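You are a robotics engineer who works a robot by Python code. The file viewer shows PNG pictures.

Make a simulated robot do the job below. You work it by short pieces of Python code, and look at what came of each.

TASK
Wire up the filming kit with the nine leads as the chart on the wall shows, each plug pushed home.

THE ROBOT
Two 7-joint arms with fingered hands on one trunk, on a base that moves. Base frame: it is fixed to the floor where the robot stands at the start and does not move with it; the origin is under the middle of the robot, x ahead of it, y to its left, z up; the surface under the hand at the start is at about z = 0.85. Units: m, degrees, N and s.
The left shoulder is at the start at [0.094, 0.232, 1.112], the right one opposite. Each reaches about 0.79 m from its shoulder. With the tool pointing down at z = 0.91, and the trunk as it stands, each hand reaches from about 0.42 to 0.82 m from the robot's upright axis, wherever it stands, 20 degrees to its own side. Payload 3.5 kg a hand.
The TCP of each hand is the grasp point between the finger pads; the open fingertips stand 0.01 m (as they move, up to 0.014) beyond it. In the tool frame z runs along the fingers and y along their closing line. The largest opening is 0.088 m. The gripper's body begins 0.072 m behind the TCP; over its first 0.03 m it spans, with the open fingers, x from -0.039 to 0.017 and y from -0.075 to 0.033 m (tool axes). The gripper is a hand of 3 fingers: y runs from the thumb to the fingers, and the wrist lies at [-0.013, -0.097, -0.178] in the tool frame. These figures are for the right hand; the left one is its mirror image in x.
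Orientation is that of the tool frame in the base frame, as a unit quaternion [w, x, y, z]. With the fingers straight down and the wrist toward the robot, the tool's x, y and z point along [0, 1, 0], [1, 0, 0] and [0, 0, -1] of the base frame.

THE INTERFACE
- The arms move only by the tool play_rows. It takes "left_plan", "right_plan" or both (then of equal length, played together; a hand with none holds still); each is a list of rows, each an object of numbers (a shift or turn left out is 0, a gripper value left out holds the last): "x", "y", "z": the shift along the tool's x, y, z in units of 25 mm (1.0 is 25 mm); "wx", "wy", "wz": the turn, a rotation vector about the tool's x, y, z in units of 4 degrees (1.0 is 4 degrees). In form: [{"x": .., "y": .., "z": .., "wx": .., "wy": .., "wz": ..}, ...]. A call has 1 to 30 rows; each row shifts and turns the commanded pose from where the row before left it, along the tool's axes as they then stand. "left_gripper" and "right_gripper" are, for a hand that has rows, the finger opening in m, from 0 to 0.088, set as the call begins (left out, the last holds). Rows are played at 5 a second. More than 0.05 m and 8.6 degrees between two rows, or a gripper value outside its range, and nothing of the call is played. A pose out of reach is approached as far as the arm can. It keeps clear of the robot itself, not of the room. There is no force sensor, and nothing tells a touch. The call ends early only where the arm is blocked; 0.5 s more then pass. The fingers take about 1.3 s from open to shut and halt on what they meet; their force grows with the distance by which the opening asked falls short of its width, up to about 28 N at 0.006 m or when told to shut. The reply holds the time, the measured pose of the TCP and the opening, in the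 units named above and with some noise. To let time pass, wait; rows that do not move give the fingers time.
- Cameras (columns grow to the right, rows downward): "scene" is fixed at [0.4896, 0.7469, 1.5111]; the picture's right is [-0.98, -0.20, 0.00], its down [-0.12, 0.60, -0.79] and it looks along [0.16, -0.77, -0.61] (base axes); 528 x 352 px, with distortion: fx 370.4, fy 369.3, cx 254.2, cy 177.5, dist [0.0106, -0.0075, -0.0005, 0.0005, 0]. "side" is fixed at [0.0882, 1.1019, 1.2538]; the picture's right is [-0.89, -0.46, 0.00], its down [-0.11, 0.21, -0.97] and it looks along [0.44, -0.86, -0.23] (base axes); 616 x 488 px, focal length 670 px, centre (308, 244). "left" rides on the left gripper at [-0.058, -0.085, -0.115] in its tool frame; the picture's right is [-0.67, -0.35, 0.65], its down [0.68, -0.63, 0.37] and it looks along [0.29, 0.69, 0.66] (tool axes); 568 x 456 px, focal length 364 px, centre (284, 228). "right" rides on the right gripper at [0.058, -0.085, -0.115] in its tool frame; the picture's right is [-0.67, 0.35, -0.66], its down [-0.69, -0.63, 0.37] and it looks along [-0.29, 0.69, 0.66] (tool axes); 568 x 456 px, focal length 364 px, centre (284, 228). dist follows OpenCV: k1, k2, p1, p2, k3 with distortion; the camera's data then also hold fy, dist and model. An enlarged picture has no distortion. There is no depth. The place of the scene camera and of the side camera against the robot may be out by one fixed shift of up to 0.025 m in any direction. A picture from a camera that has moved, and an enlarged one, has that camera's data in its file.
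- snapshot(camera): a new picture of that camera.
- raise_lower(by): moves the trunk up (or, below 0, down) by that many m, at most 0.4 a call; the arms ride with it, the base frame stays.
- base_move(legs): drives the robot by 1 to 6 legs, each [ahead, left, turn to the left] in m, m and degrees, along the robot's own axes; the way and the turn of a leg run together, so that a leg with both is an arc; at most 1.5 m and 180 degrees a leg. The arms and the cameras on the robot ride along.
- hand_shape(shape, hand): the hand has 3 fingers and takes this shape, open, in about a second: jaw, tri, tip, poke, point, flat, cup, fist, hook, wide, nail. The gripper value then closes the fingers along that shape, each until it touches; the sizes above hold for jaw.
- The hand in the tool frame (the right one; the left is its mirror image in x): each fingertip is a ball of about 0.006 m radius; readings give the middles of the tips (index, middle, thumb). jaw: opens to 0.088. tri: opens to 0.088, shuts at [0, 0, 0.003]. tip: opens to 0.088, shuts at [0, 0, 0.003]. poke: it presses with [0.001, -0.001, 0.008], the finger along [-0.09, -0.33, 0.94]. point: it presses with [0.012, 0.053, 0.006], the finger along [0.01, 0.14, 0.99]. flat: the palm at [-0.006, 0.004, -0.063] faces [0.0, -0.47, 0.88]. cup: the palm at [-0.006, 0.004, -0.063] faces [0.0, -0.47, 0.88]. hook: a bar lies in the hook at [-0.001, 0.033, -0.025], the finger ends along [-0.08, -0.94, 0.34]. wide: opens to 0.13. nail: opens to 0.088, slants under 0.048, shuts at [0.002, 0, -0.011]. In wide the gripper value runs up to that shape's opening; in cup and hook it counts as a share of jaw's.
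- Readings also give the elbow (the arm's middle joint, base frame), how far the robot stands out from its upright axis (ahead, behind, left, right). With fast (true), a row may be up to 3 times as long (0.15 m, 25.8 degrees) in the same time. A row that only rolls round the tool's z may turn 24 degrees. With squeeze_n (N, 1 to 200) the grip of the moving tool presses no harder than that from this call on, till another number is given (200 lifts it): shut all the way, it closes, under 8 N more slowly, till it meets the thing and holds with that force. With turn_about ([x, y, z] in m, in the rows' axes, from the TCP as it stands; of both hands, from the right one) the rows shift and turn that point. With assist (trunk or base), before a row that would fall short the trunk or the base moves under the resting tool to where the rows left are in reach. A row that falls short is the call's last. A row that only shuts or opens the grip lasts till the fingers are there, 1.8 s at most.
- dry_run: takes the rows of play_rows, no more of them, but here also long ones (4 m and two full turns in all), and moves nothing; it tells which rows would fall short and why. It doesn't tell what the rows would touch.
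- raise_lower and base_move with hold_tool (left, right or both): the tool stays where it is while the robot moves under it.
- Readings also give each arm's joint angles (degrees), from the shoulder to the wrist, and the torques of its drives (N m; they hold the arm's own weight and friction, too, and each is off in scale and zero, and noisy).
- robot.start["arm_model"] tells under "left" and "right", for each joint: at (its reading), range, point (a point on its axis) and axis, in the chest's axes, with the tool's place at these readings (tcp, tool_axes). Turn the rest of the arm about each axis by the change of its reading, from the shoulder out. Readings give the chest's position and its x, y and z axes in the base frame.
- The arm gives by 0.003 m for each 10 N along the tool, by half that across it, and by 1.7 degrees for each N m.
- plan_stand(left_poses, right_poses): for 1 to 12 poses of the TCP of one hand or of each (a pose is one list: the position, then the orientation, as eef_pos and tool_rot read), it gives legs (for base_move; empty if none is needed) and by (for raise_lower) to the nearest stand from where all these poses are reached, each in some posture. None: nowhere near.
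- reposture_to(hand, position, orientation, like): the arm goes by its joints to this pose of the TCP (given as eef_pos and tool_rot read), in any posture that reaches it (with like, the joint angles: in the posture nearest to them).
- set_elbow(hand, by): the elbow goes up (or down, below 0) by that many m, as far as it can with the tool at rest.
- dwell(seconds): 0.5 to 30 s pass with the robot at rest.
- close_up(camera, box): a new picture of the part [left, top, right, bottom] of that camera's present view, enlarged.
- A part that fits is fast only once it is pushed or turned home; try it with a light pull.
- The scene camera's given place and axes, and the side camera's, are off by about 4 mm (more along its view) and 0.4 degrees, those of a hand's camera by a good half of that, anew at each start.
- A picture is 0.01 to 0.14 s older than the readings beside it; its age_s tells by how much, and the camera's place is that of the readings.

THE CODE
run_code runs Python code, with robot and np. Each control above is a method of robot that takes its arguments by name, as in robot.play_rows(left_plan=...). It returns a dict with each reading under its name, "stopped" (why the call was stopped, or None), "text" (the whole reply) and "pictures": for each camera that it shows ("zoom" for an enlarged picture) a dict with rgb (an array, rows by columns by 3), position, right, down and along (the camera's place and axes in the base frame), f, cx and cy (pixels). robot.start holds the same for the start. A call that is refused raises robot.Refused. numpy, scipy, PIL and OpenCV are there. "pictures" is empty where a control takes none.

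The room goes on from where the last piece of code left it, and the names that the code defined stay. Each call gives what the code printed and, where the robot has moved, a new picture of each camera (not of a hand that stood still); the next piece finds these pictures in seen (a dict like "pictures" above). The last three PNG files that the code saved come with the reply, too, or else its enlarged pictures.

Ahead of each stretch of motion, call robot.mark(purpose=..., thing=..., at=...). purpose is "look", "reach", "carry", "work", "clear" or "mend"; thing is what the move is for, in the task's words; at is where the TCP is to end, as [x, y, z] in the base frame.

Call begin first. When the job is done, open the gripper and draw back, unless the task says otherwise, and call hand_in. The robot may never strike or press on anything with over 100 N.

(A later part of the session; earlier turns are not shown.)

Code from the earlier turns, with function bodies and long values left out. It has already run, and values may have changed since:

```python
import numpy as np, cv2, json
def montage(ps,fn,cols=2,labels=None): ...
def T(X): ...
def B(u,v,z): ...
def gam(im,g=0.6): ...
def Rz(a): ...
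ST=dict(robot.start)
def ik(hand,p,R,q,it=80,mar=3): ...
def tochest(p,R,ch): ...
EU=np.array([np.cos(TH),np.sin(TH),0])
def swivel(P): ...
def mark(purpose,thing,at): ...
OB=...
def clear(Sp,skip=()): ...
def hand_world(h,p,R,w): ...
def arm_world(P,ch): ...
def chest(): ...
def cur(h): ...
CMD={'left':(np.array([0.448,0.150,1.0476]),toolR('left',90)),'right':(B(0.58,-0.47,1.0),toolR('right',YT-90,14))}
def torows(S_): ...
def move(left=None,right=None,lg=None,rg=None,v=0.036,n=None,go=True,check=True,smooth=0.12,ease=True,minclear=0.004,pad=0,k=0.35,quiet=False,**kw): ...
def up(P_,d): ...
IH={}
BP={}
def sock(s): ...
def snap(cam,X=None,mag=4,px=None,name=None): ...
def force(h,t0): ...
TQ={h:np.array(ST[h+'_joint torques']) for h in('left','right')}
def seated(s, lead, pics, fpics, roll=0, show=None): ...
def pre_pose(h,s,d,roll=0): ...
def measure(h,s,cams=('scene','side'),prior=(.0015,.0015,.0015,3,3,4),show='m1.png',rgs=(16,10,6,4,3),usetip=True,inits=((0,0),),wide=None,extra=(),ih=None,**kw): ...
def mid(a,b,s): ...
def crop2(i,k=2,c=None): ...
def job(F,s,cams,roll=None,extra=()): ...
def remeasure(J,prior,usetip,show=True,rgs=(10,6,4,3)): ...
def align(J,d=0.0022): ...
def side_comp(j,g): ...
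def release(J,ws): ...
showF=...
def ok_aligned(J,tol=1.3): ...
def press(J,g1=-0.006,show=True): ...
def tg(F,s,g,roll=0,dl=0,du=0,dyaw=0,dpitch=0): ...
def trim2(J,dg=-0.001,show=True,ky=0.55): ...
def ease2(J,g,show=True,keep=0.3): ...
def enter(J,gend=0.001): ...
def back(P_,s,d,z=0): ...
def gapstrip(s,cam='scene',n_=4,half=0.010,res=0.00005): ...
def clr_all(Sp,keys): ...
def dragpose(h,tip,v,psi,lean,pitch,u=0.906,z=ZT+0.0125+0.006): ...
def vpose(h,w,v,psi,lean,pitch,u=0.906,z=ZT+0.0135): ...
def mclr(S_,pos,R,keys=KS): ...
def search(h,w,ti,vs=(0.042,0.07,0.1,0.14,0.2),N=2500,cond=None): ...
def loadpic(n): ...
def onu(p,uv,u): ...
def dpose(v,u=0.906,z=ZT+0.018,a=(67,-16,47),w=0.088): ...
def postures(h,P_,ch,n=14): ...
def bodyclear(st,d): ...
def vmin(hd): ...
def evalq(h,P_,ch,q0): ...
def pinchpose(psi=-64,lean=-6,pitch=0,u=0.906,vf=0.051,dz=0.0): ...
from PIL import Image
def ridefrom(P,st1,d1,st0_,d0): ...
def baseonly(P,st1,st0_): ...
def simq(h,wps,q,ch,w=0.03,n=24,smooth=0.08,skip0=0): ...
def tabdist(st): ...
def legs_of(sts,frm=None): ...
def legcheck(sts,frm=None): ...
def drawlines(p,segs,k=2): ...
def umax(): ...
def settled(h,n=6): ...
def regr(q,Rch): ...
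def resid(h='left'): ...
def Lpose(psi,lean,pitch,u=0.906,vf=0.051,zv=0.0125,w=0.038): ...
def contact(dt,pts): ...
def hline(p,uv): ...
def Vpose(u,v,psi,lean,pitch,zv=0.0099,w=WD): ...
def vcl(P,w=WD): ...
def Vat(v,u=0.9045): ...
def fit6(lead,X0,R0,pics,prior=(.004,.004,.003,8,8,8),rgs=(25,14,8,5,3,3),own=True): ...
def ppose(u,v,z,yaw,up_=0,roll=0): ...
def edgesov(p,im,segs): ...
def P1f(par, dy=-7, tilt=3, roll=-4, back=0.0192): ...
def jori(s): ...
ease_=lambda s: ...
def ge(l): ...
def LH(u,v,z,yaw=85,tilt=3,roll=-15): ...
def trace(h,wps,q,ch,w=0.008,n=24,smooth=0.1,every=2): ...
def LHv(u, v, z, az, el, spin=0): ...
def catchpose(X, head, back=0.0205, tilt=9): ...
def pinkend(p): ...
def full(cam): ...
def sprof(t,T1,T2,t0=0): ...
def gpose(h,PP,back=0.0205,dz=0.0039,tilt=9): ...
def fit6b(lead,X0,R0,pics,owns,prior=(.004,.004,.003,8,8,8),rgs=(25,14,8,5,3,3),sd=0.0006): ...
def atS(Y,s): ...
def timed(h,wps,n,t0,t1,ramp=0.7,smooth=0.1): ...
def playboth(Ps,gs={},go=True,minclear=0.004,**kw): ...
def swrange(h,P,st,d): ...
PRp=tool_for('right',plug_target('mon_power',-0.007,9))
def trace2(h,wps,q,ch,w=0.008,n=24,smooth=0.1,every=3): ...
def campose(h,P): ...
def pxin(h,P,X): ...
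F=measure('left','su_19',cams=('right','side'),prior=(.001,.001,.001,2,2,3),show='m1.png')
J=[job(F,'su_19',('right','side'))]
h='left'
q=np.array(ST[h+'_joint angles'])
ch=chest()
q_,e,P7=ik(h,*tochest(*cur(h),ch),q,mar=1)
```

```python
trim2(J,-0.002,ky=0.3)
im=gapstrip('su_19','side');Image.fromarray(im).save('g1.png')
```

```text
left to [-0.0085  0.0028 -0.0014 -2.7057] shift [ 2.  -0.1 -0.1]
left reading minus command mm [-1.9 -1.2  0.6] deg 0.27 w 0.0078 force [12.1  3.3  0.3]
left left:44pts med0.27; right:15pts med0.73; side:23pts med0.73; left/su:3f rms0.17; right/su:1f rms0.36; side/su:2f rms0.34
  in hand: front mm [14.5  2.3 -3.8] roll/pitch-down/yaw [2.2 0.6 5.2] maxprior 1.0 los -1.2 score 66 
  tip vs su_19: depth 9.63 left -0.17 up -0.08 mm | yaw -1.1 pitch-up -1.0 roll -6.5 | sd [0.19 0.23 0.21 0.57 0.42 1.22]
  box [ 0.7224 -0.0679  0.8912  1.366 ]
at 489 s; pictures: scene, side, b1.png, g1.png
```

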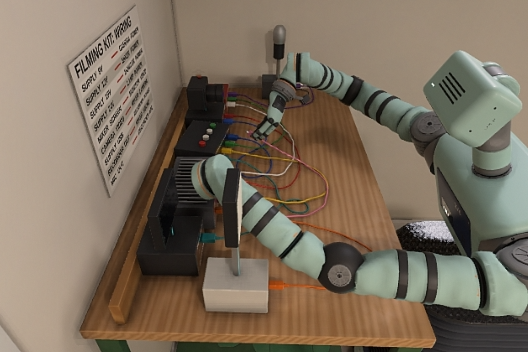

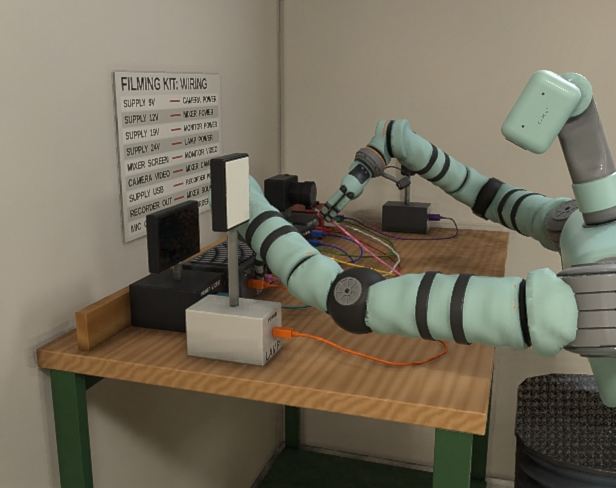

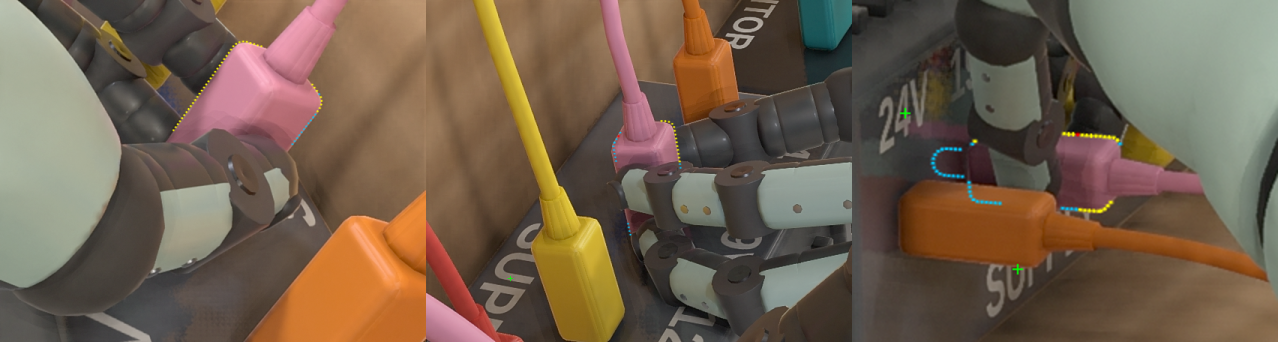

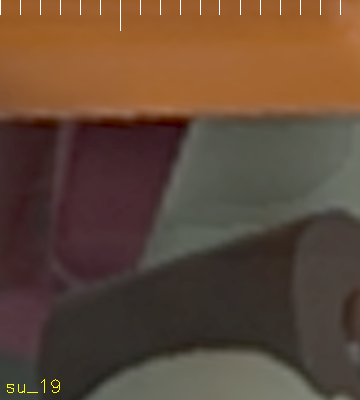

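```python
ease2(J,-0.0005)
```

```text
left reading minus command mm [ 3.6 -0.  -1. ] deg 0.25 w 0.0078 force [-1.9 -3.1 -2.5]
left left:42pts med0.29; right:14pts med1.09; side:18pts med0.74; left/su:3f rms0.15; right/su:1f rms0.25; side/su:2f rms0.31
  in hand: front mm [17.6  2.5 -3.1] roll/pitch-down/yaw [2.6 0.3 2.6] maxprior 1.0 los -1.0 score 57 
  tip vs su_19: depth 9.57 left -0.34 up -0.11 mm | yaw -1.6 pitch-up -0.4 roll -6.1 | sd [0.2  0.23 0.2  0.56 0.42 1.24]
  box [ 0.7225 -0.0683  0.891   1.3878]
at 490 s; pictures: scene, left, side, b1.png
```

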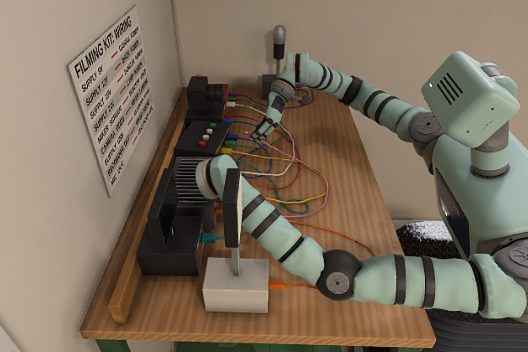

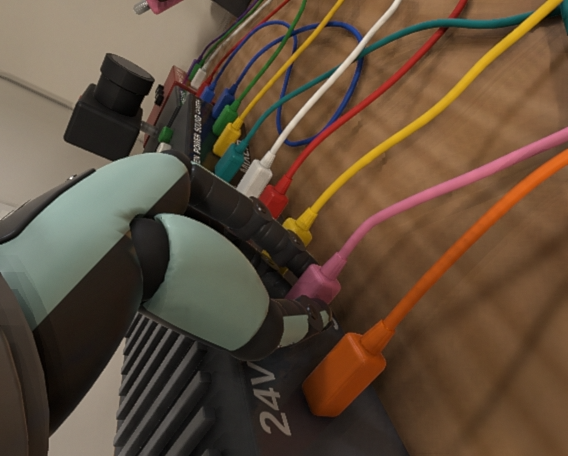

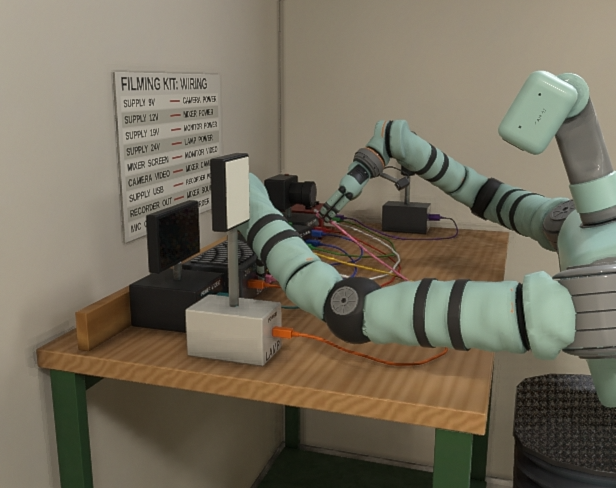

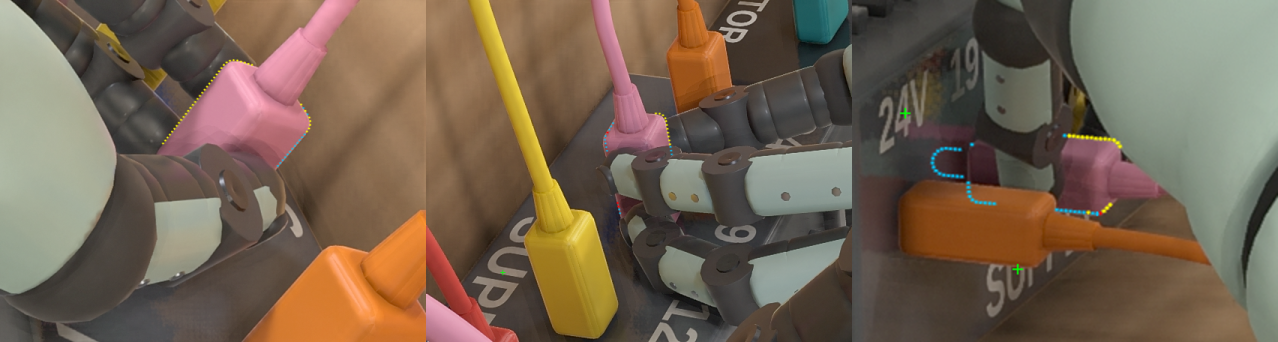

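```python
print(OB['lamp'],OB.get('plug_mon_video'),OB.get('monitor'))
for w in(0.018,0.022,0.026): print(w,clear(hand_world('left',*cur('left'),w),('table',)))
L0=CMD['left'];Lu=back(up(L0,0.028),'su_19',0.008)
RL=L0[1]
LE=(B(0.50,0.22,1.03),Rz(20)@RL)
Lm=(B(0.60,0.02,1.00),Rz(4)@RL)
print(pxin('left',LE,sock('mon_power')))
ch=chest()
q=trace2('left',[L0,Lu,Lm,LE],ST['left_joint angles'],ch,w=0.022,every=2)
PRr=pre_pose('right','mon_power',0.007,9);A2=back(PRr,'mon_power',0.014,0.022)
Rm=(B(0.635,0.06,0.975),mid(CMD['right'],A2,0.75)[1])
q=trace2('right',[CMD['right'],Rm,A2],ST['right_joint angles'],ch,every=2)
q=trace2('right',[A2,PRr,PRp],q,ch,every=4)
```

```text
(0.593, 0.714, 0.177, 0.253, 0.85, 0.923) (np.float64(0.6996680549723333), np.float64(0.7396680549723333), np.float64(0.08816452752988971), np.float64(0.1081645275298897), np.float64(0.8839815113654563), np.float64(0.8979815113654563)) None
0.018 (0.002, 'supply', 0)
0.022 (0.0021, 'supply', 0)
0.026 (0.0007, 'plug_su_12', 13)
(array([255., 348.]), 0.44, array([0.398, 0.293, 1.121]))
0 [ 0.701 -0.033  0.895] [  99.   15.  -18.   50.  102. -102.  -23.] (0.0026, 'plug_su_12') arm (0.0128, 'panel') (0.0284, 'table') elbow [0.46 0.22 0.94] -144
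2 [ 0.694 -0.031  0.909] [  99.   16.  -18.   52.  104. -104.  -19.] (0.0101, 'plug_su_24') arm (0.0089, 'panel') (0.0311, 'table') elbow [0.46 0.23 0.95] -144
4 [ 0.675 -0.021  0.934] [  98.   18.  -18.   61.  107. -108.  -11.] (0.0258, 'plug_su_24') arm (0.0043, 'panel') (0.0291, 'table') elbow [0.47 0.24 0.94] -142
6 [ 0.65  -0.008  0.956] [  97.   22.  -19.   71.  111. -111.   -1.] (0.0135, 'panel') arm (0.0053, 'panel') (0.0267, 'table') elbow [0.47 0.26 0.94] -140
8 [0.625 0.006 0.978] [  96.   26.  -20.   79.  115. -113.    7.] (0.0093, 'panel') arm (0.0107, 'panel') (0.0307, 'table') elbow [0.47 0.28 0.94] -137
10 [0.602 0.021 0.998] [  97.   30.  -20.   86.  119. -114.   14.] (0.0209, 'panel') arm (0.027, 'panel') (0.0385, 'table') elbow [0.47 0.3  0.95] -135
12 [0.585 0.05  1.005] [  95.   36.  -19.   93.  123. -115.   19.] (0.0351, 'panel') arm (0.0456, 'panel') (0.0443, 'table') elbow [0.46 0.33 0.95] -134
14 [0.569 0.082 1.009] [  92.   41.  -18.  100.  126. -115.   23.] (0.0506, 'panel') arm (0.0654, 'panel') (0.0547, 'table') elbow [0.45 0.37 0.95] -133
16 [0.554 0.113 1.014] [  90.   47.  -15.  105.  130. -115.   27.] (0.0693, 'panel') arm (0.0857, 'panel') (0.0602, 'table') elbow [0.44 0.4  0.96] -132
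18 [0.538 0.144 1.019] [  88.   53.  -12.  109.  133. -115.   29.] (0.0885, 'panel') arm (0.1076, 'panel') (0.066, 'table') elbow [0.42 0.43 0.96] -132
20 [0.522 0.176 1.023] [  85.   59.   -9.  113.  137. -115.   31.] (0.0998, 'panel') arm (0.1341, 'panel') (0.0734, 'table') elbow [0.4  0.45 0.96] -133
22 [0.507 0.206 1.028] [  81.   65.   -4.  115.  141. -115.   32.] (0.1115, 'panel') arm (0.1627, 'panel') (0.0807, 'table') elbow [0.38 0.48 0.97] -134
24 [0.5  0.22 1.03] [  79.   68.   -2.  116.  143. -115.   32.] (0.118, 'panel') arm (0.1766, 'panel') (0.0834, 'table') elbow [0.37 0.49 0.97] -135
0 [ 0.63  -0.185  0.985] [ 79.  78. -25. 106. 120. -78. -33.] (0.0961, 'plug_su_usb') arm (0.2213, 'mic') (0.0739, 'table') elbow [ 0.34 -0.45  0.99] 112
2 [ 0.63  -0.17   0.984] [ 82.  76. -27. 106. 120. -79. -30.] (0.0934, 'plug_su_usb') arm (0.2215, 'mic') (0.0737, 'table') elbow [ 0.35 -0.44  0.99] 112
4 [ 0.631 -0.139  0.983] [ 86.  71. -31. 105. 119. -80. -25.] (0.0913, 'plug_su_usb') arm (0.2256, 'mic') (0.0744, 'table') elbow [ 0.37 -0.42  0.99] 112
6 [ 0.632 -0.106  0.982] [ 90.  67. -34. 103. 119. -81. -21.] (0.0889, 'plug_su_9') arm (0.2255, 'plug_mx_cam') (0.0758, 'table') elbow [ 0.39 -0.4   0.99] 111
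8 [ 0.632 -0.073  0.98 ] [ 94.  62. -37. 101. 118. -82. -17.] (0.0872, 'plug_su_12') arm (0.2193, 'plug_mx_cam') (0.0762, 'table') elbow [ 0.41 -0.38  0.99] 110
10 [ 0.633 -0.041  0.979] [ 97.  58. -40.  98. 118. -82. -14.] (0.0859, 'plug_su_12') arm (0.2114, 'plug_mx_cam') (0.0773, 'table') elbow [ 0.42 -0.36  1.  ] 109
12 [ 0.634 -0.008  0.978] [ 99.  53. -42.  94. 118. -82. -12.] (0.0842, 'plug_su_24') arm (0.2017, 'plug_mx_cam') (0.0787, 'table') elbow [ 0.43 -0.34  1.  ] 109
14 [0.634 0.025 0.976] [102.  48. -44.  90. 118. -82. -10.] (0.0806, 'plug_su_24') arm (0.1922, 'plug_mx_cam') (0.08, 'table') elbow [ 0.45 -0.31  1.  ] 108
16 [0.636 0.056 0.974] [104.  43. -45.  85. 118. -81. -10.] (0.0836, 'plug_su_24') arm (0.186, 'plug_mx_cam') (0.0808, 'table') elbow [ 0.46 -0.28  1.  ] 108
18 [0.65  0.081 0.959] [104.  37. -46.  77. 118. -81. -12.] (0.0693, 'panel') arm (0.1692, 'supply') (0.0777, 'table') elbow [ 0.46 -0.25  0.99] 109
20 [0.665 0.104 0.942] [105.  32. -46.  68. 118. -80. -17.] (0.0457, 'plug_mon_video') arm (0.1438, 'supply') (0.0744, 'table') elbow [ 0.47 -0.23  0.99] 111
22 [0.681 0.126 0.926] [106.  26. -46.  58. 119. -80. -22.] (0.0244, 'plug_mon_video') arm (0.12, 'supply') (0.0712, 'table') elbow [ 0.47 -0.19  0.99] 112
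24 [0.688 0.136 0.918] [107.  23. -45.  52. 119. -80. -25.] (0.0166, 'lamp') arm (0.1077, 'screen') (0.0712, 'table') elbow [ 0.47 -0.18  0.99] 113
0 [0.688 0.136 0.918] [107.  23. -45.  52. 119. -80. -25.] (0.0166, 'lamp') arm (0.1077, 'screen') (0.0712, 'table') elbow [ 0.47 -0.18  0.99] 113
4 [0.691 0.136 0.913] [107.  22. -45.  51. 119. -80. -26.] (0.0154, 'lamp') arm (0.1032, 'supply') (0.0694, 'table') elbow [ 0.47 -0.17  0.98] 114
8 [0.696 0.136 0.905] [106.  21. -45.  49. 119. -79. -28.] (0.0099, 'plug_mon_video') arm (0.0948, 'supply') (0.0669, 'table') elbow [ 0.47 -0.17  0.98] 114
12 [0.702 0.136 0.898] [106.  20. -45.  46. 119. -79. -30.] (0.0047, 'plug_mon_video') arm (0.0872, 'supply') (0.0658, 'table') elbow [ 0.47 -0.16  0.98] 115
16 [0.71  0.136 0.896] [108.  18. -44.  41. 120. -80. -33.] (0.0035, 'plug_mon_video') arm (0.0829, 'supply') (0.0697, 'table') elbow [ 0.46 -0.15  0.98] 116
20 [0.719 0.136 0.896] [110.  16. -43.  34. 121. -81. -37.] (0.0035, 'plug_mon_video') arm (0.0798, 'screen') (0.0772, 'table') elbow [ 0.46 -0.14  0.99] 117
24 [0.725 0.136 0.896] [112.  14. -42.  27. 122. -82. -41.] (-0.0004, 'mon') arm (0.0743, 'screen') (0.0817, 'table') elbow [ 0.46 -0.13  1.  ] 118
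at 490 s; pictures: none, as the robot has not moved
```

```python
Lu=(B(0.693,-0.034,0.922),RL)
Lm=(B(0.575,-0.02,0.995),RL)
LE=(B(0.49,0.21,1.03),Rz(20)@RL)
q=trace2('left',[L0,Lu,Lm,LE],ST['left_joint angles'],ch,w=0.022,every=2)
n=23
Ps={'left':timed('left',[Lu,Lm,LE],n,0,3.2),'right':timed('right',[Rm,A2],n,1.5,4.6)}
playboth(Ps,gs={'left':0.022},go=False)
```

```text
0 [ 0.701 -0.033  0.895] [  99.   15.  -18.   50.  102. -102.  -23.] (0.0026, 'plug_su_12') arm (0.0128, 'panel') (0.0284, 'table') elbow [0.46 0.22 0.94] -144
2 [ 0.696 -0.033  0.911] [ 100.   15.  -18.   51.  104. -103.  -20.] (0.0109, 'supply') arm (0.0096, 'panel') (0.0348, 'table') elbow [0.46 0.22 0.95] -144
4 [ 0.671 -0.031  0.936] [  99.   17.  -19.   61.  107. -107.  -11.] (0.0308, 'plug_su_24') arm (0.0135, 'panel') (0.031, 'table') elbow [0.47 0.24 0.95] -142
6 [ 0.638 -0.028  0.956] [  97.   20.  -20.   72.  111. -110.   -1.] (0.0338, 'panel') arm (0.0234, 'panel') (0.0263, 'table') elbow [0.47 0.25 0.94] -139
8 [ 0.606 -0.024  0.976] [  97.   23.  -21.   81.  115. -112.    8.] (0.041, 'panel') arm (0.0379, 'panel') (0.029, 'table') elbow [0.47 0.27 0.94] -136
10 [ 0.576 -0.016  0.994] [  97.   26.  -22.   88.  118. -113.   15.] (0.0553, 'panel') arm (0.0547, 'panel') (0.0357, 'table') elbow [0.47 0.28 0.95] -133
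12 [0.561 0.017 1.001] [  95.   32.  -21.   96.  122. -114.   21.] (0.0577, 'panel') arm (0.0618, 'panel') (0.0367, 'table') elbow [0.46 0.31 0.95] -132
14 [0.548 0.053 1.006] [  93.   38.  -19.  102.  125. -114.   26.] (0.0704, 'panel') arm (0.079, 'panel') (0.0489, 'table') elbow [0.46 0.35 0.95] -131
16 [0.535 0.088 1.012] [  91.   45.  -17.  108.  129. -114.   29.] (0.0851, 'panel') arm (0.098, 'panel') (0.0584, 'table') elbow [0.44 0.38 0.95] -131
18 [0.522 0.124 1.017] [  89.   51.  -14.  112.  133. -114.   32.] (0.1026, 'panel') arm (0.1175, 'panel') (0.0645, 'table') elbow [0.43 0.42 0.96] -131
20 [0.509 0.16  1.022] [  86.   58.  -10.  116.  137. -114.   34.] (0.1172, 'panel') arm (0.1406, 'panel') (0.0723, 'table') elbow [0.41 0.45 0.96] -132
22 [0.496 0.194 1.028] [  82.   64.   -5.  118.  141. -114.   34.] (0.1229, 'panel') arm (0.1676, 'panel') (0.0804, 'table') elbow [0.38 0.48 0.97] -133
24 [0.49 0.21 1.03] [  80.   67.   -2.  119.  143. -115.   34.] (0.128, 'panel') arm (0.1811, 'panel') (0.0833, 'table') elbow [0.37 0.49 0.97] -134
left: hand (0.0049, 'plug_su_12', 13, 0) arm (0.0095, 'panel', 10, 1) joint margin (21, 5, 15) ikerr 0.0001 end [  80.   67.   -2.  119.  143. -115.   35.] sw -135 steps [2.684 0.033]
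right: hand (0.017, 'lamp', 14, 22) arm (0.0712, 'table', 5, 21) joint margin (38, 4, 0) ikerr 0.0002 end [107.  23. -46.  52. 119. -80. -25.] sw 113 steps [2.934 0.03 ]
between arms (0.084, 4) hands apart [0.19, 0.17, 0.16, 0.18, 0.24, 0.27, 0.28, 0.27, 0.23, 0.22, 0.23, 0.24]
['every row is in reach']
at 490 s; pictures: scene, side
```

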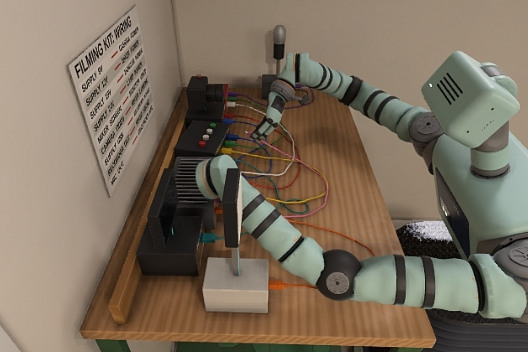

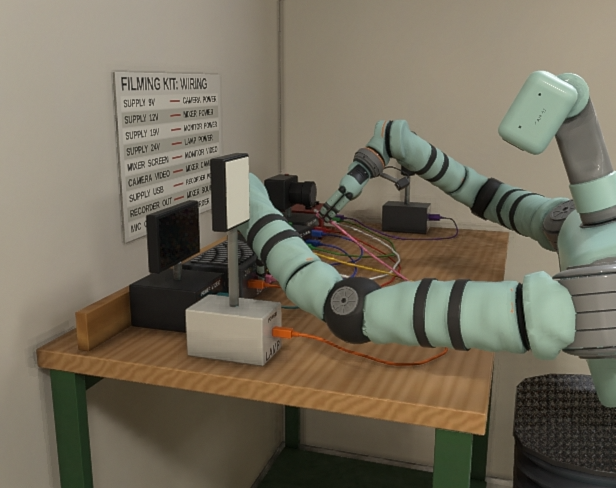

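```python
release(J,(0.022,))
Lu=(B(0.690,-0.0345,0.920),RL)
mark('carry','pink plug to MONITOR POWER, left hand drawing back',A2[0])
Ps={'left':timed('left',[Lu,Lm,LE],n,0,3.2),'right':timed('right',[Rm,A2],n,1.5,4.6)}
r=playboth(Ps,gs={'left':0.022},go=True,minclear=0.002)
print(r['stopped'] if r else None)
```

```text
left w 0.0233 [[-0.0042, 0.0176, 0.0032], [0.0091, 0.0169, 0.0032], [0.0001, -0.0178, 0.0021]] at [ 0.7023 -0.0324  0.8934] vs cmd mm [ 1.5  0.4 -1.4]
su moved [ 0.0001  0.0004  0.     -0.3861]
left: hand (0.0015, 'plug_su_19', 24, 0) arm (0.0107, 'panel', 10, 1) joint margin (22, 5, 14) ikerr 0.0001 end [  79.   67.   -2.  119.  142. -115.   35.] sw -135 steps [2.669 0.033]
right: hand (0.017, 'lamp', 14, 22) arm (0.072, 'table', 5, 20) joint margin (38, 4, 0) ikerr 0.0002 end [107.  22. -46.  52. 119. -80. -25.] sw 114 steps [2.934 0.03 ]
between arms (0.084, 4) hands apart [0.19, 0.17, 0.16, 0.18, 0.24, 0.27, 0.28, 0.27, 0.23, 0.22, 0.23, 0.24]
['every row is in reach']
NOT PLAYED
None
at 491 s; pictures: scene, left, side
```

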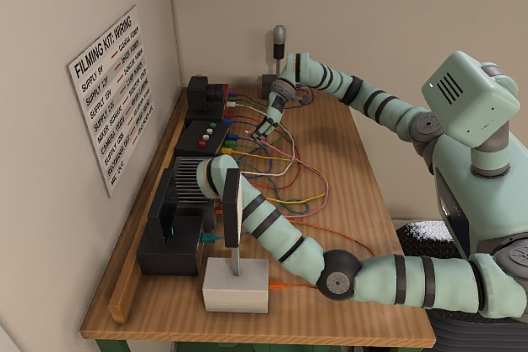

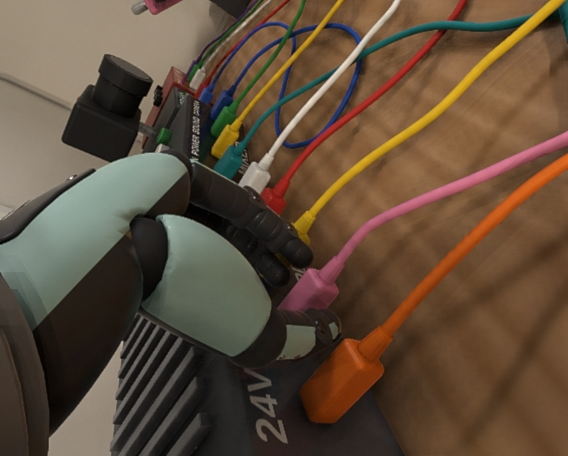

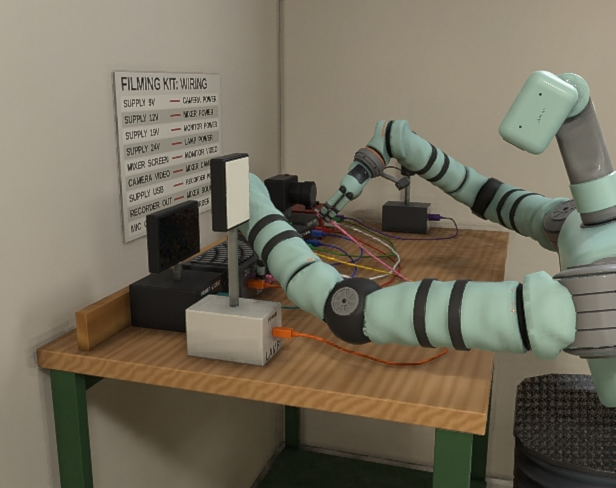

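```python
Ps={'left':timed('left',[Lu,Lm,LE],n,0,3.2),'right':timed('right',[Rm,A2],n,1.5,4.6)}
r=playboth(Ps,go=True,minclear=0.0005)
print(r['stopped'] if r else None)
```

```text
left: hand (0.0022, 'plug_su_19', 24, 0) arm (0.0107, 'panel', 10, 1) joint margin (22, 5, 14) ikerr 0.0001 end [  79.   67.   -2.  119.  142. -115.   35.] sw -135 steps [2.669 0.033]
right: hand (0.017, 'lamp', 14, 22) arm (0.072, 'table', 5, 20) joint margin (38, 4, 0) ikerr 0.0002 end [107.  22. -46.  52. 119. -80. -25.] sw 114 steps [2.934 0.03 ]
between arms (0.083, 4) hands apart [0.19, 0.17, 0.16, 0.18, 0.24, 0.27, 0.28, 0.27, 0.23, 0.22, 0.23, 0.24]
['every row is in reach']
left reading minus command mm [-0.   0.7 -2. ] deg 0.31 w 0.023 force [ 1.8  2.4 -4.2]
right reading minus command mm [ 0.9  0.3 -3.6] deg 0.18 w 0.0069 force [0.4 1.  2.6]
left [79.7, 67.9, -1.7, 119.4, 142.9, -113.7, 34.5] elbow [0.366 0.494 0.971]
right [106.3, 23.4, -45.0, 54.1, 119.1, -80.2, -23.9] elbow [ 0.467 -0.18   0.986]
None
at 497 s; pictures: scene, right, left, side
```

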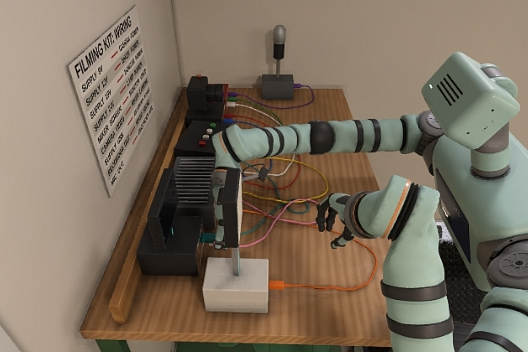

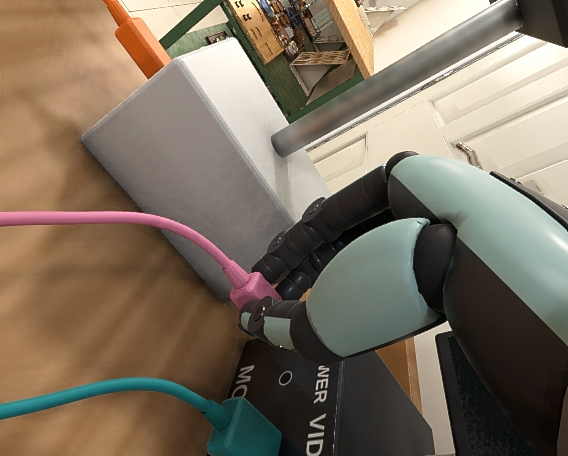

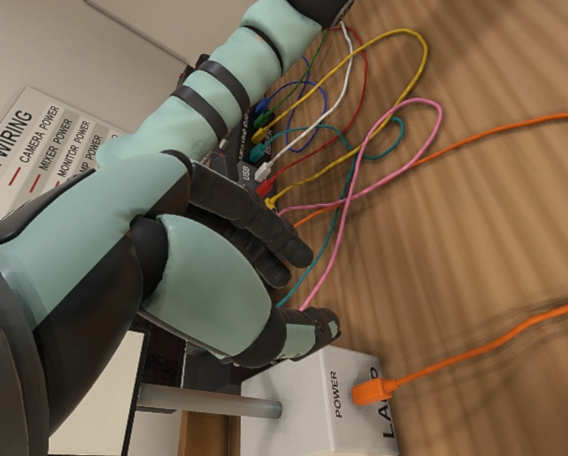

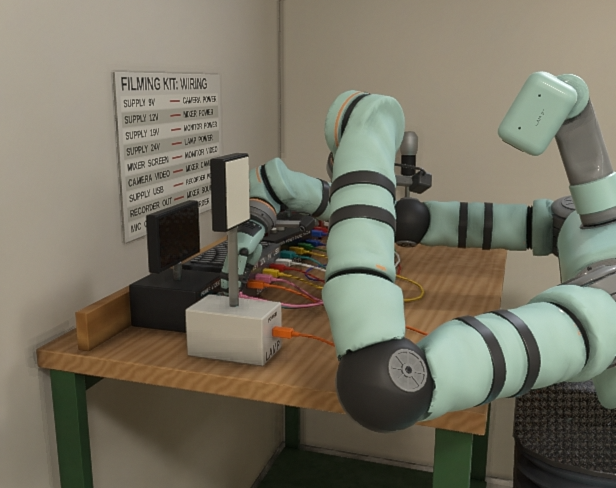

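```python
F=measure('right','mon_power',cams=('scene','side'),prior=(.002,.002,.002,4,4,5),inits=((0,0),(5,0),(-5,0)),show='m1.png')
print(F['bp']['mon'],BP['mon'])
```

```text
right right:49pts med0.39; scene:29pts med0.34; side:27pts med0.23; right/mon:5f rms0.17; scene/mon:3f rms0.27; side/mon:2f rms0.10
  in hand: front mm [20.8 -1.4 -5.2] roll/pitch-down/yaw [-3.5 -1.3 -1. ] maxprior 0.6 los -1.1 score 92 [92, 89, 92]
  tip vs mon_power: depth -21.18 left -0.58 up 20.31 mm | yaw -0.5 pitch-up 2.1 roll 8.5 | sd [0.17 0.25 0.16 0.51 0.29 1.36]
[0.7398 0.1174 0.8907 0.6127] [0.7395 0.1172 0.891  0.412 ]
at 497 s; pictures: m1.png
```

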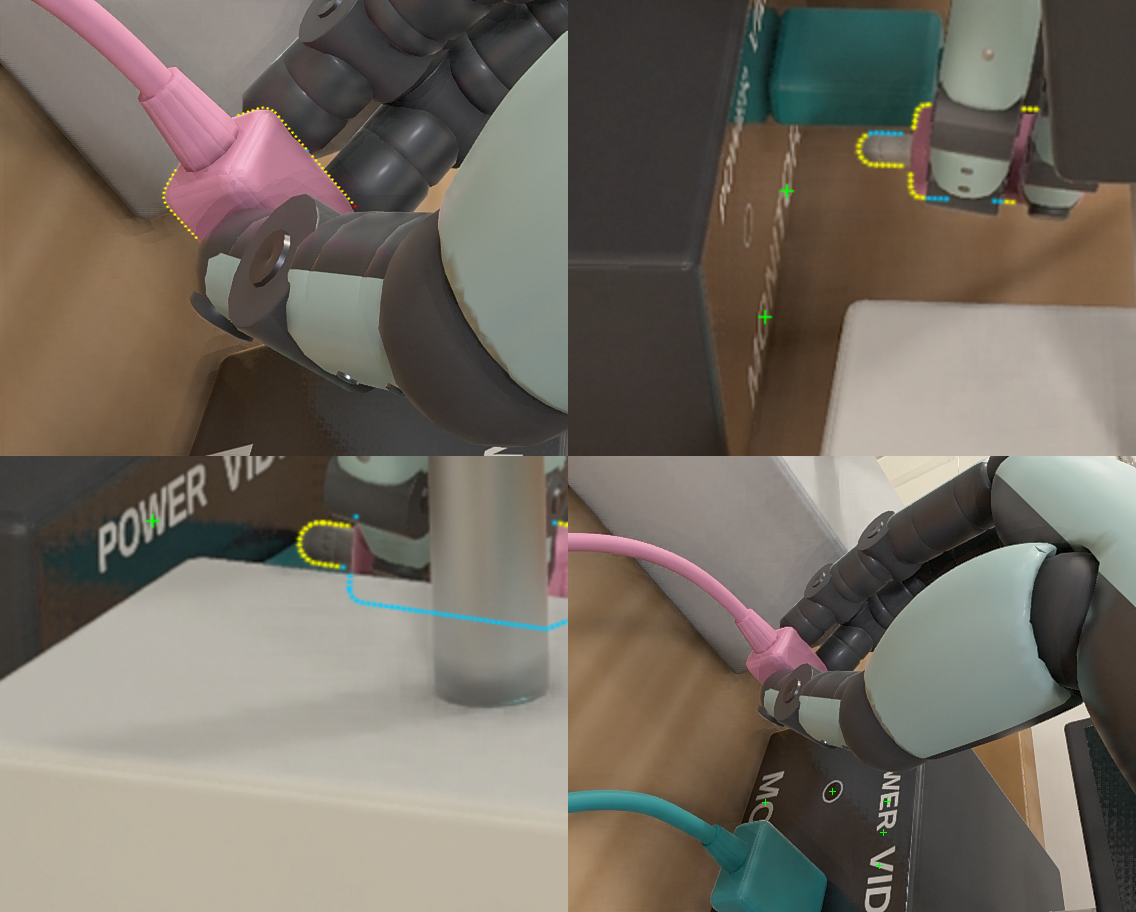

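```python
IH['right']=F['ih'];F0=F
P1=tg(F,'mon_power',0.0095+0.0045,8.5)
mark('carry','pink plug to MONITOR POWER',P1[0])
r=move(right=[back(P1,'mon_power',0.006,0.003),P1],n=6,minclear=0.002)
TQ['right']=np.array(ST['right_joint torques'])
F=measure('right','mon_power',cams=('scene',),prior=(.0006,.0006,.0006,1.5,1.5,1.5),show='m1.png')
print(F['bp']['mon'],BP['mon'])
```

```text
right: hand (0.0057, 'plug_mon_video', 26, 6) arm (0.0691, 'table', 5, 3) joint margin (39, 4, 6) ikerr 0.0002 end [108.  18. -44.  41. 122. -82. -32.] sw 116
6 rows; ['every row is in reach']
right at [0.7045 0.1365 0.8964] err mm [-0.1 -0.2 -2.5] deg 0.39 w 0.0069 q [107.5, 18.9, -43.6, 42.3, 121.3, -82.5, -30.3] elbow [ 0.4596 -0.156   0.9842]
right right:50pts med0.46; scene:22pts med0.78; right/mon:3f rms0.23; scene/mon:3f rms0.31
  in hand: front mm [20.9 -1.2 -5.4] roll/pitch-down/yaw [-3.4 -1.1 -0.8] maxprior 0.9 los -1.3 score 56 
  tip vs mon_power: depth -5.30 left 0.53 up 0.04 mm | yaw 0.2 pitch-up -0.4 roll 8.5 | sd [0.27 0.25 0.24 0.66 0.52 1.07]
[0.7397 0.1173 0.8905 0.5151] [0.7395 0.1172 0.891  0.412 ]
at 498 s; pictures: scene, right, side, m1.png
```

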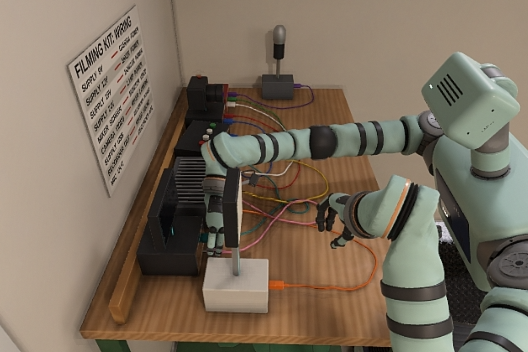

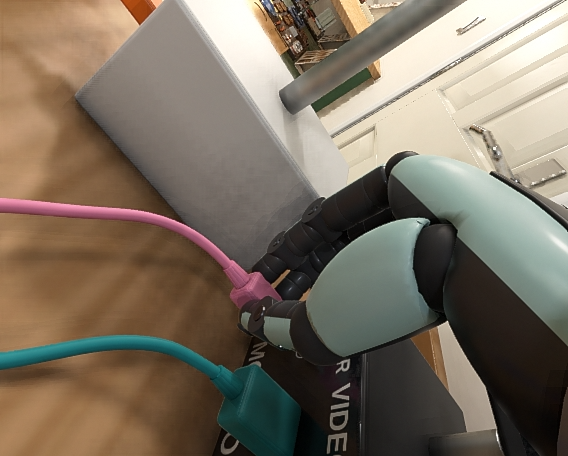

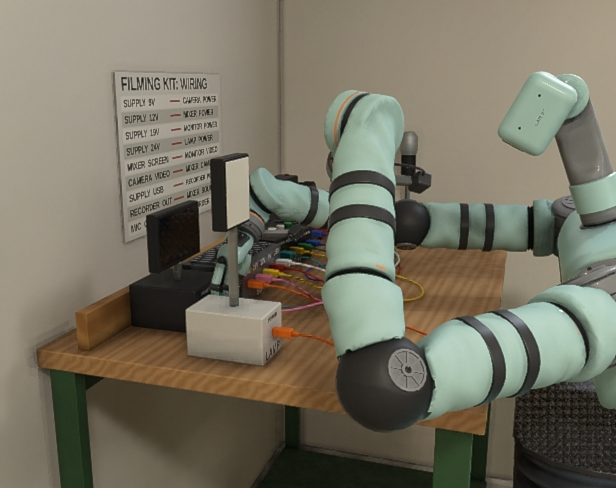

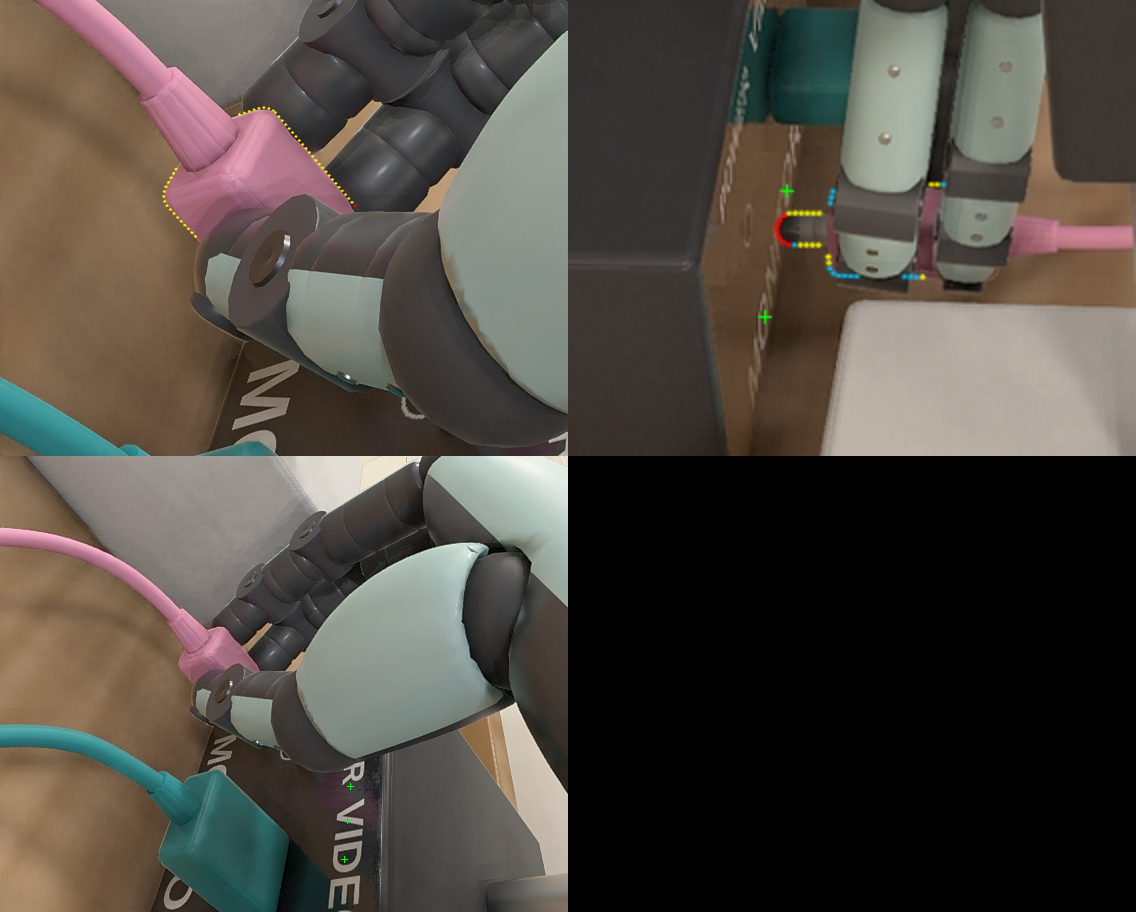

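```python
J=[job(F,'mon_power',('scene',))]
mark('work','pink plug into MONITOR POWER',tg(F,'mon_power',0,J[0]['roll'])[0])
align(J)
if ok_aligned(J): enter(J)
print(ST['right_joint angles'])
```

```text
right reading minus command mm [ 0.5 -0.7 -1.3] deg 0.3 w 0.0069 force [-0.1 -0.2 -0.1]
right right:51pts med0.42; scene:26pts med0.70; right/mon:2f rms0.12; scene/mon:1f rms0.33
  in hand: front mm [21.  -1.1 -5.5] roll/pitch-down/yaw [-3.3 -1.5 -1.1] maxprior 0.3 los -1.8 score 61 
  tip vs mon_power: depth -1.69 left 0.18 up -0.04 mm | yaw -0.2 pitch-up 0.5 roll 8.4 | sd [0.35 0.29 0.27 0.67 0.48 1.08]
  box [0.7401 0.1171 0.8909 0.4704]
right reading minus command mm [-1.7  1.4  0.1] deg 0.26 w 0.0069 force [ 7.8 -0.9 -1. ]
right right:50pts med0.37; scene:5pts med0.33; right/mon:3f rms0.15
  in hand: front mm [19.  -1.7 -5.8] roll/pitch-down/yaw [-2.7  0.4 -2.5] maxprior 0.3 los -1.5 score 46 
  tip vs mon_power: depth 4.36 left 0.63 up 0.10 mm | yaw -1.0 pitch-up -2.3 roll 9.3 | sd [0.86 0.9  0.81 1.25 0.93 1.19]
  box [0.7401 0.1173 0.891  0.4664]
[110.7, 15.2, -41.8, 30.9, 122.9, -84.5, -36.3]
at 500 s; pictures: scene, right, side, b1.png
```

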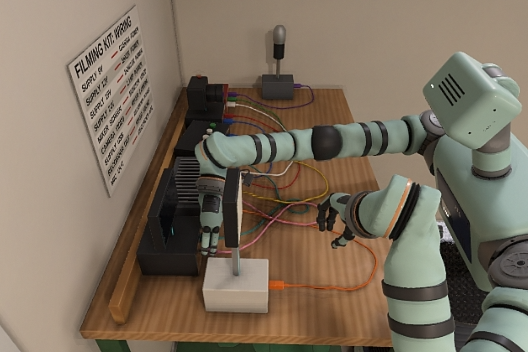

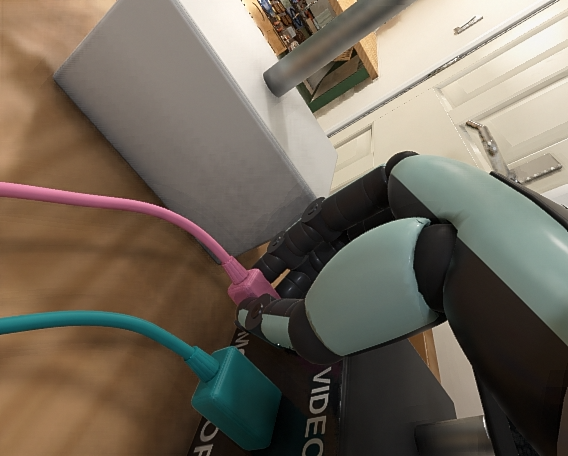

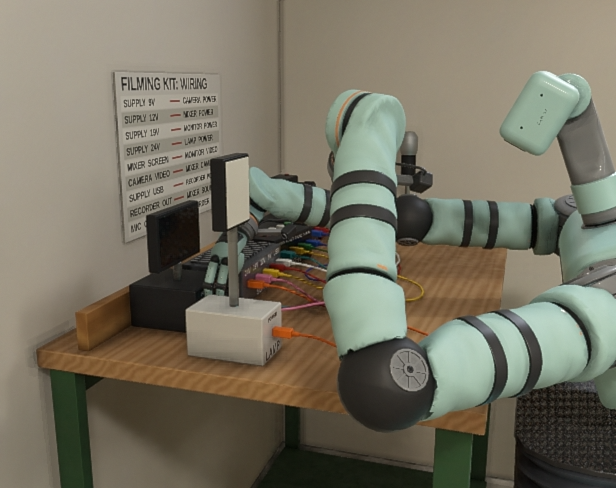

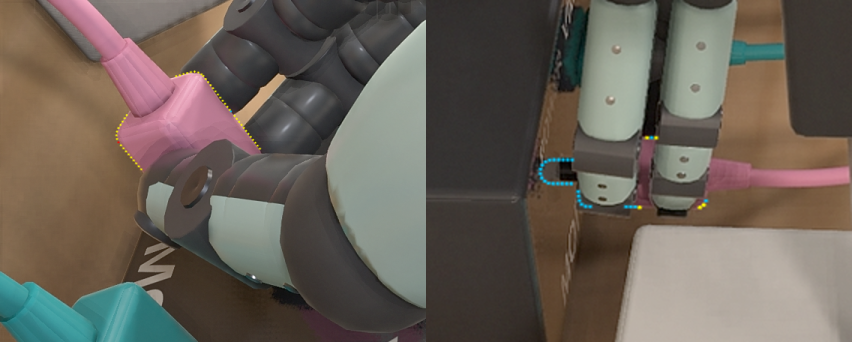

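```python
j=J[0]
test=[tg(j['F'],j['s'],g,j['roll'],side_comp(j,g),0) for g in(-0.002,-0.004,-0.006,-0.009)]
t=robot.dry_run(right_plan=torows([CMD['right']]+test))['text'];print(t)
if t.startswith('every'): press(J,-0.006)
print(ST['right_joint angles'])
```

```text
every row is in reach
right fingertips at the last pose, as now bent (base frame): [[0.691, 0.258, 0.895], [0.704, 0.26, 0.897], [0.697, 0.239, 0.892]]
right reading minus command mm [-1.8  1.5  0.4] deg 0.34 w 0.0076 force [13.8 -0.5 -1.2]
right right:35pts med0.40; scene:8pts med0.17; right/mon:2f rms0.20
  in hand: front mm [15.1 -2.3 -6.5] roll/pitch-down/yaw [-2.5  3.4 -5.4] maxprior 0.4 los -2.1 score 32 
  tip vs mon_power: depth 7.81 left -0.33 up -0.66 mm | yaw -3.0 pitch-up -5.7 roll 9.2 | sd [0.54 0.24 0.21 0.89 0.62 1.89]
  box [0.7387 0.1168 0.891  0.3712]
[116.0, 9.7, -38.7, 14.1, 124.1, -87.0, -44.9]
at 501 s; pictures: scene, right, side, b1.png
```

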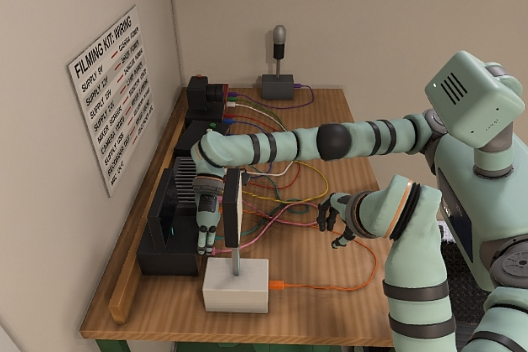

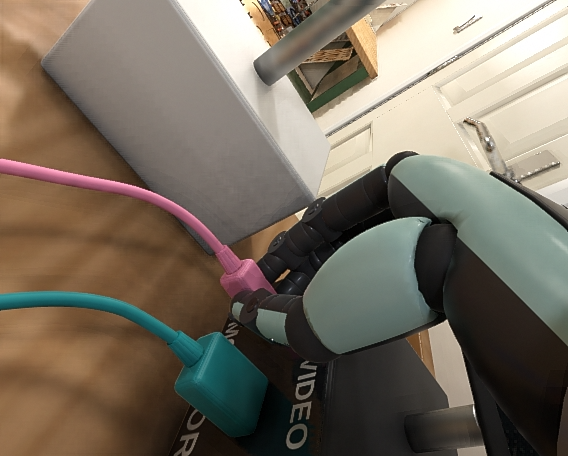

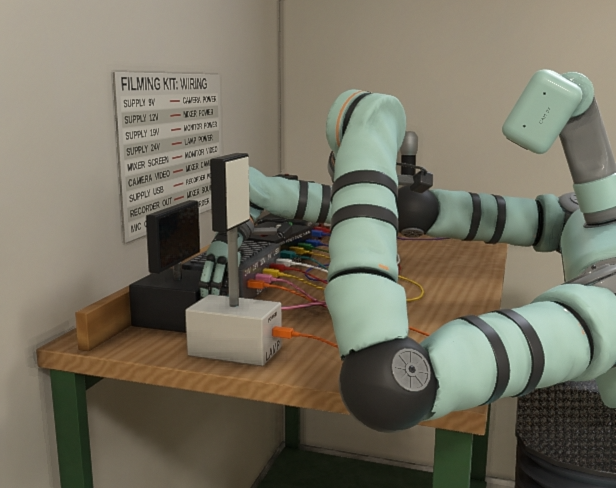

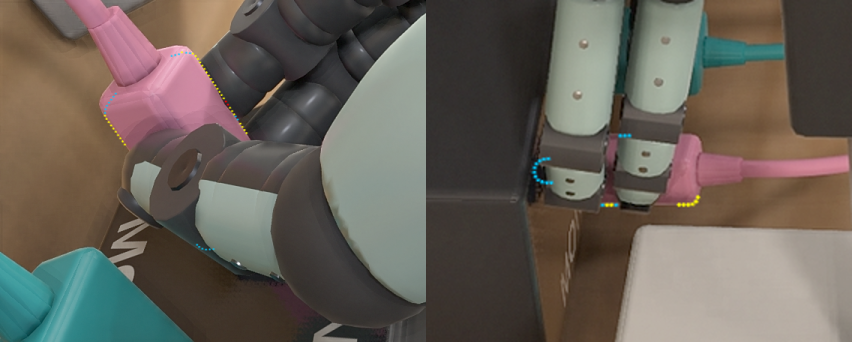

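```python
G=J[0]['G'];X0,R0=G['ih']
Fs=[]
for dx in(0.002,0.004):
    G2=measure('right','mon_power',cams=('scene',),prior=(.002,.001,.001,2,3,3),show=None,usetip=False,ih=(X0-dx*R0[:,0],R0),rgs=(16,10,6,4,3));Fs.append(G2);print(G2['bp']['mon'])
G2=max(Fs,key=lambda f:f['score']);showF(G2)
print(T(cur('right')[0]),ST['right_fingertips'],[T(cur('right')[0]+cur('right')[1]@np.array(t)).round(4) for t in ST['right_fingertips']])
Image.fromarray(gam(snap('scene',sock('mon_power')-0.012*EU,6)['rgb'])).resize((1056,704)).save('g1.png')
```

```text
right right:51pts med0.50; scene:13pts med0.38; right/mon:3f rms0.20
  in hand: front mm [14.8 -1.6 -6.4] roll/pitch-down/yaw [-2.   1.5 -2.1] maxprior 0.6 los -3.3 score 49 
  tip vs mon_power: depth 9.59 left -0.03 up -0.45 mm | yaw -0.3 pitch-up -3.3 roll 9.9 | sd [0.43 0.24 0.21 0.89 0.64 1.25]
[0.7387 0.1169 0.8913 0.3975]
right right:36pts med0.39; scene:8pts med0.25; right/mon:3f rms0.19
  in hand: front mm [11.1 -1.4 -6.3] roll/pitch-down/yaw [-3.   1.8 -1.9] maxprior 0.6 los -3.1 score 33 
  tip vs mon_power: depth 5.84 left 0.02 up -0.26 mm | yaw -0.1 pitch-up -3.5 roll 8.9 | sd [2.04 0.21 0.23 0.87 0.63 1.98]
[0.7384 0.1169 0.8912 0.3924]
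[0.7231 0.1365 0.8985] [[0.0046, 0.0094, 0.0028], [-0.0094, 0.0087, 0.0022], [0.0058, -0.01, 0.0021]] [array([0.7186, 0.1463, 0.8972]), array([0.7324, 0.1455, 0.8994]), array([0.7179, 0.1272, 0.8936])]
at 502 s; pictures: b1.png, g1.png
```

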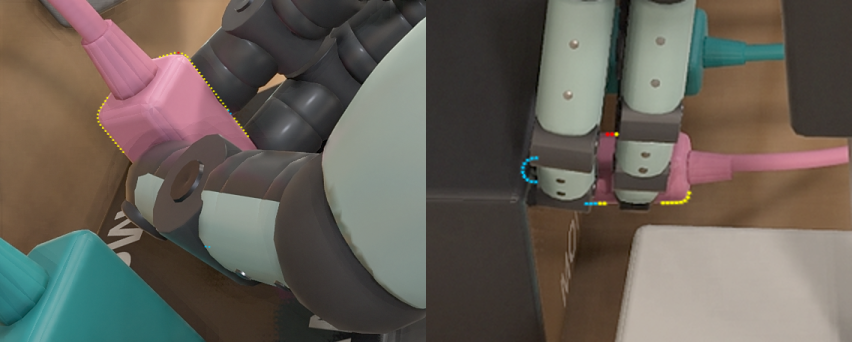

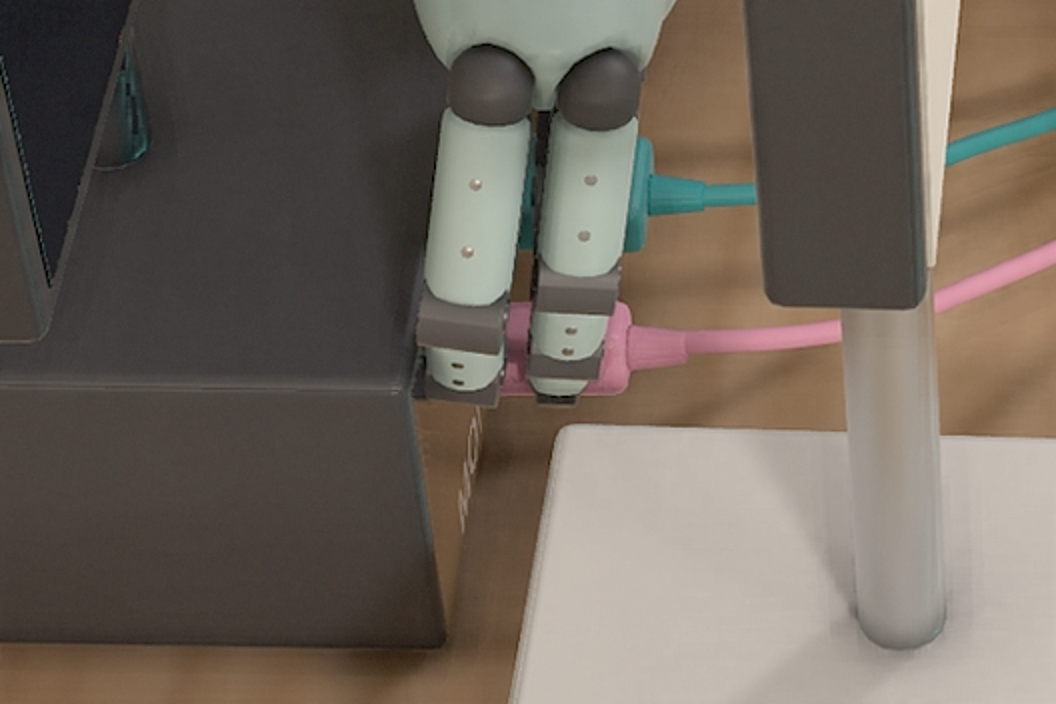

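```python
J[0]['G']=G2
remeasure(J,(.001,.001,.001,2,2,2),False)
print(force('right',TQ['right']))
ps=[snap('scene',sock('mon_power')-0.018*EU,6) for _ in range(2)]
ims,bp=seated('mon_power','pink',ps,ps,roll=9)
print(BP['mon'])
montage([cv2.resize(crop2(ims[0]),(568,456))],'g1.png',1)
```

```text
right right:51pts med0.46; scene:13pts med0.33; right/mon:3f rms0.18
  in hand: front mm [14.8 -1.5 -6.5] roll/pitch-down/yaw [-1.8  1.5 -2. ] maxprior 0.5 los -3.3 score 50 
  tip vs mon_power: depth 9.58 left 0.02 up -0.44 mm | yaw -0.2 pitch-up -3.3 roll 10.1 | sd [0.42 0.24 0.21 0.84 0.61 1.24]
  box [0.7387 0.117  0.8913 0.3956]
[13.8 -0.5 -1.2]
mon_power/pink: gap -0.08 +- 2.31 mm, roll 6, pts [21, 20] face [] box [0.7396 0.1172 0.891  0.5943]
[0.7395 0.1172 0.891  0.412 ]
at 502 s; pictures: b1.png, g1.png
```

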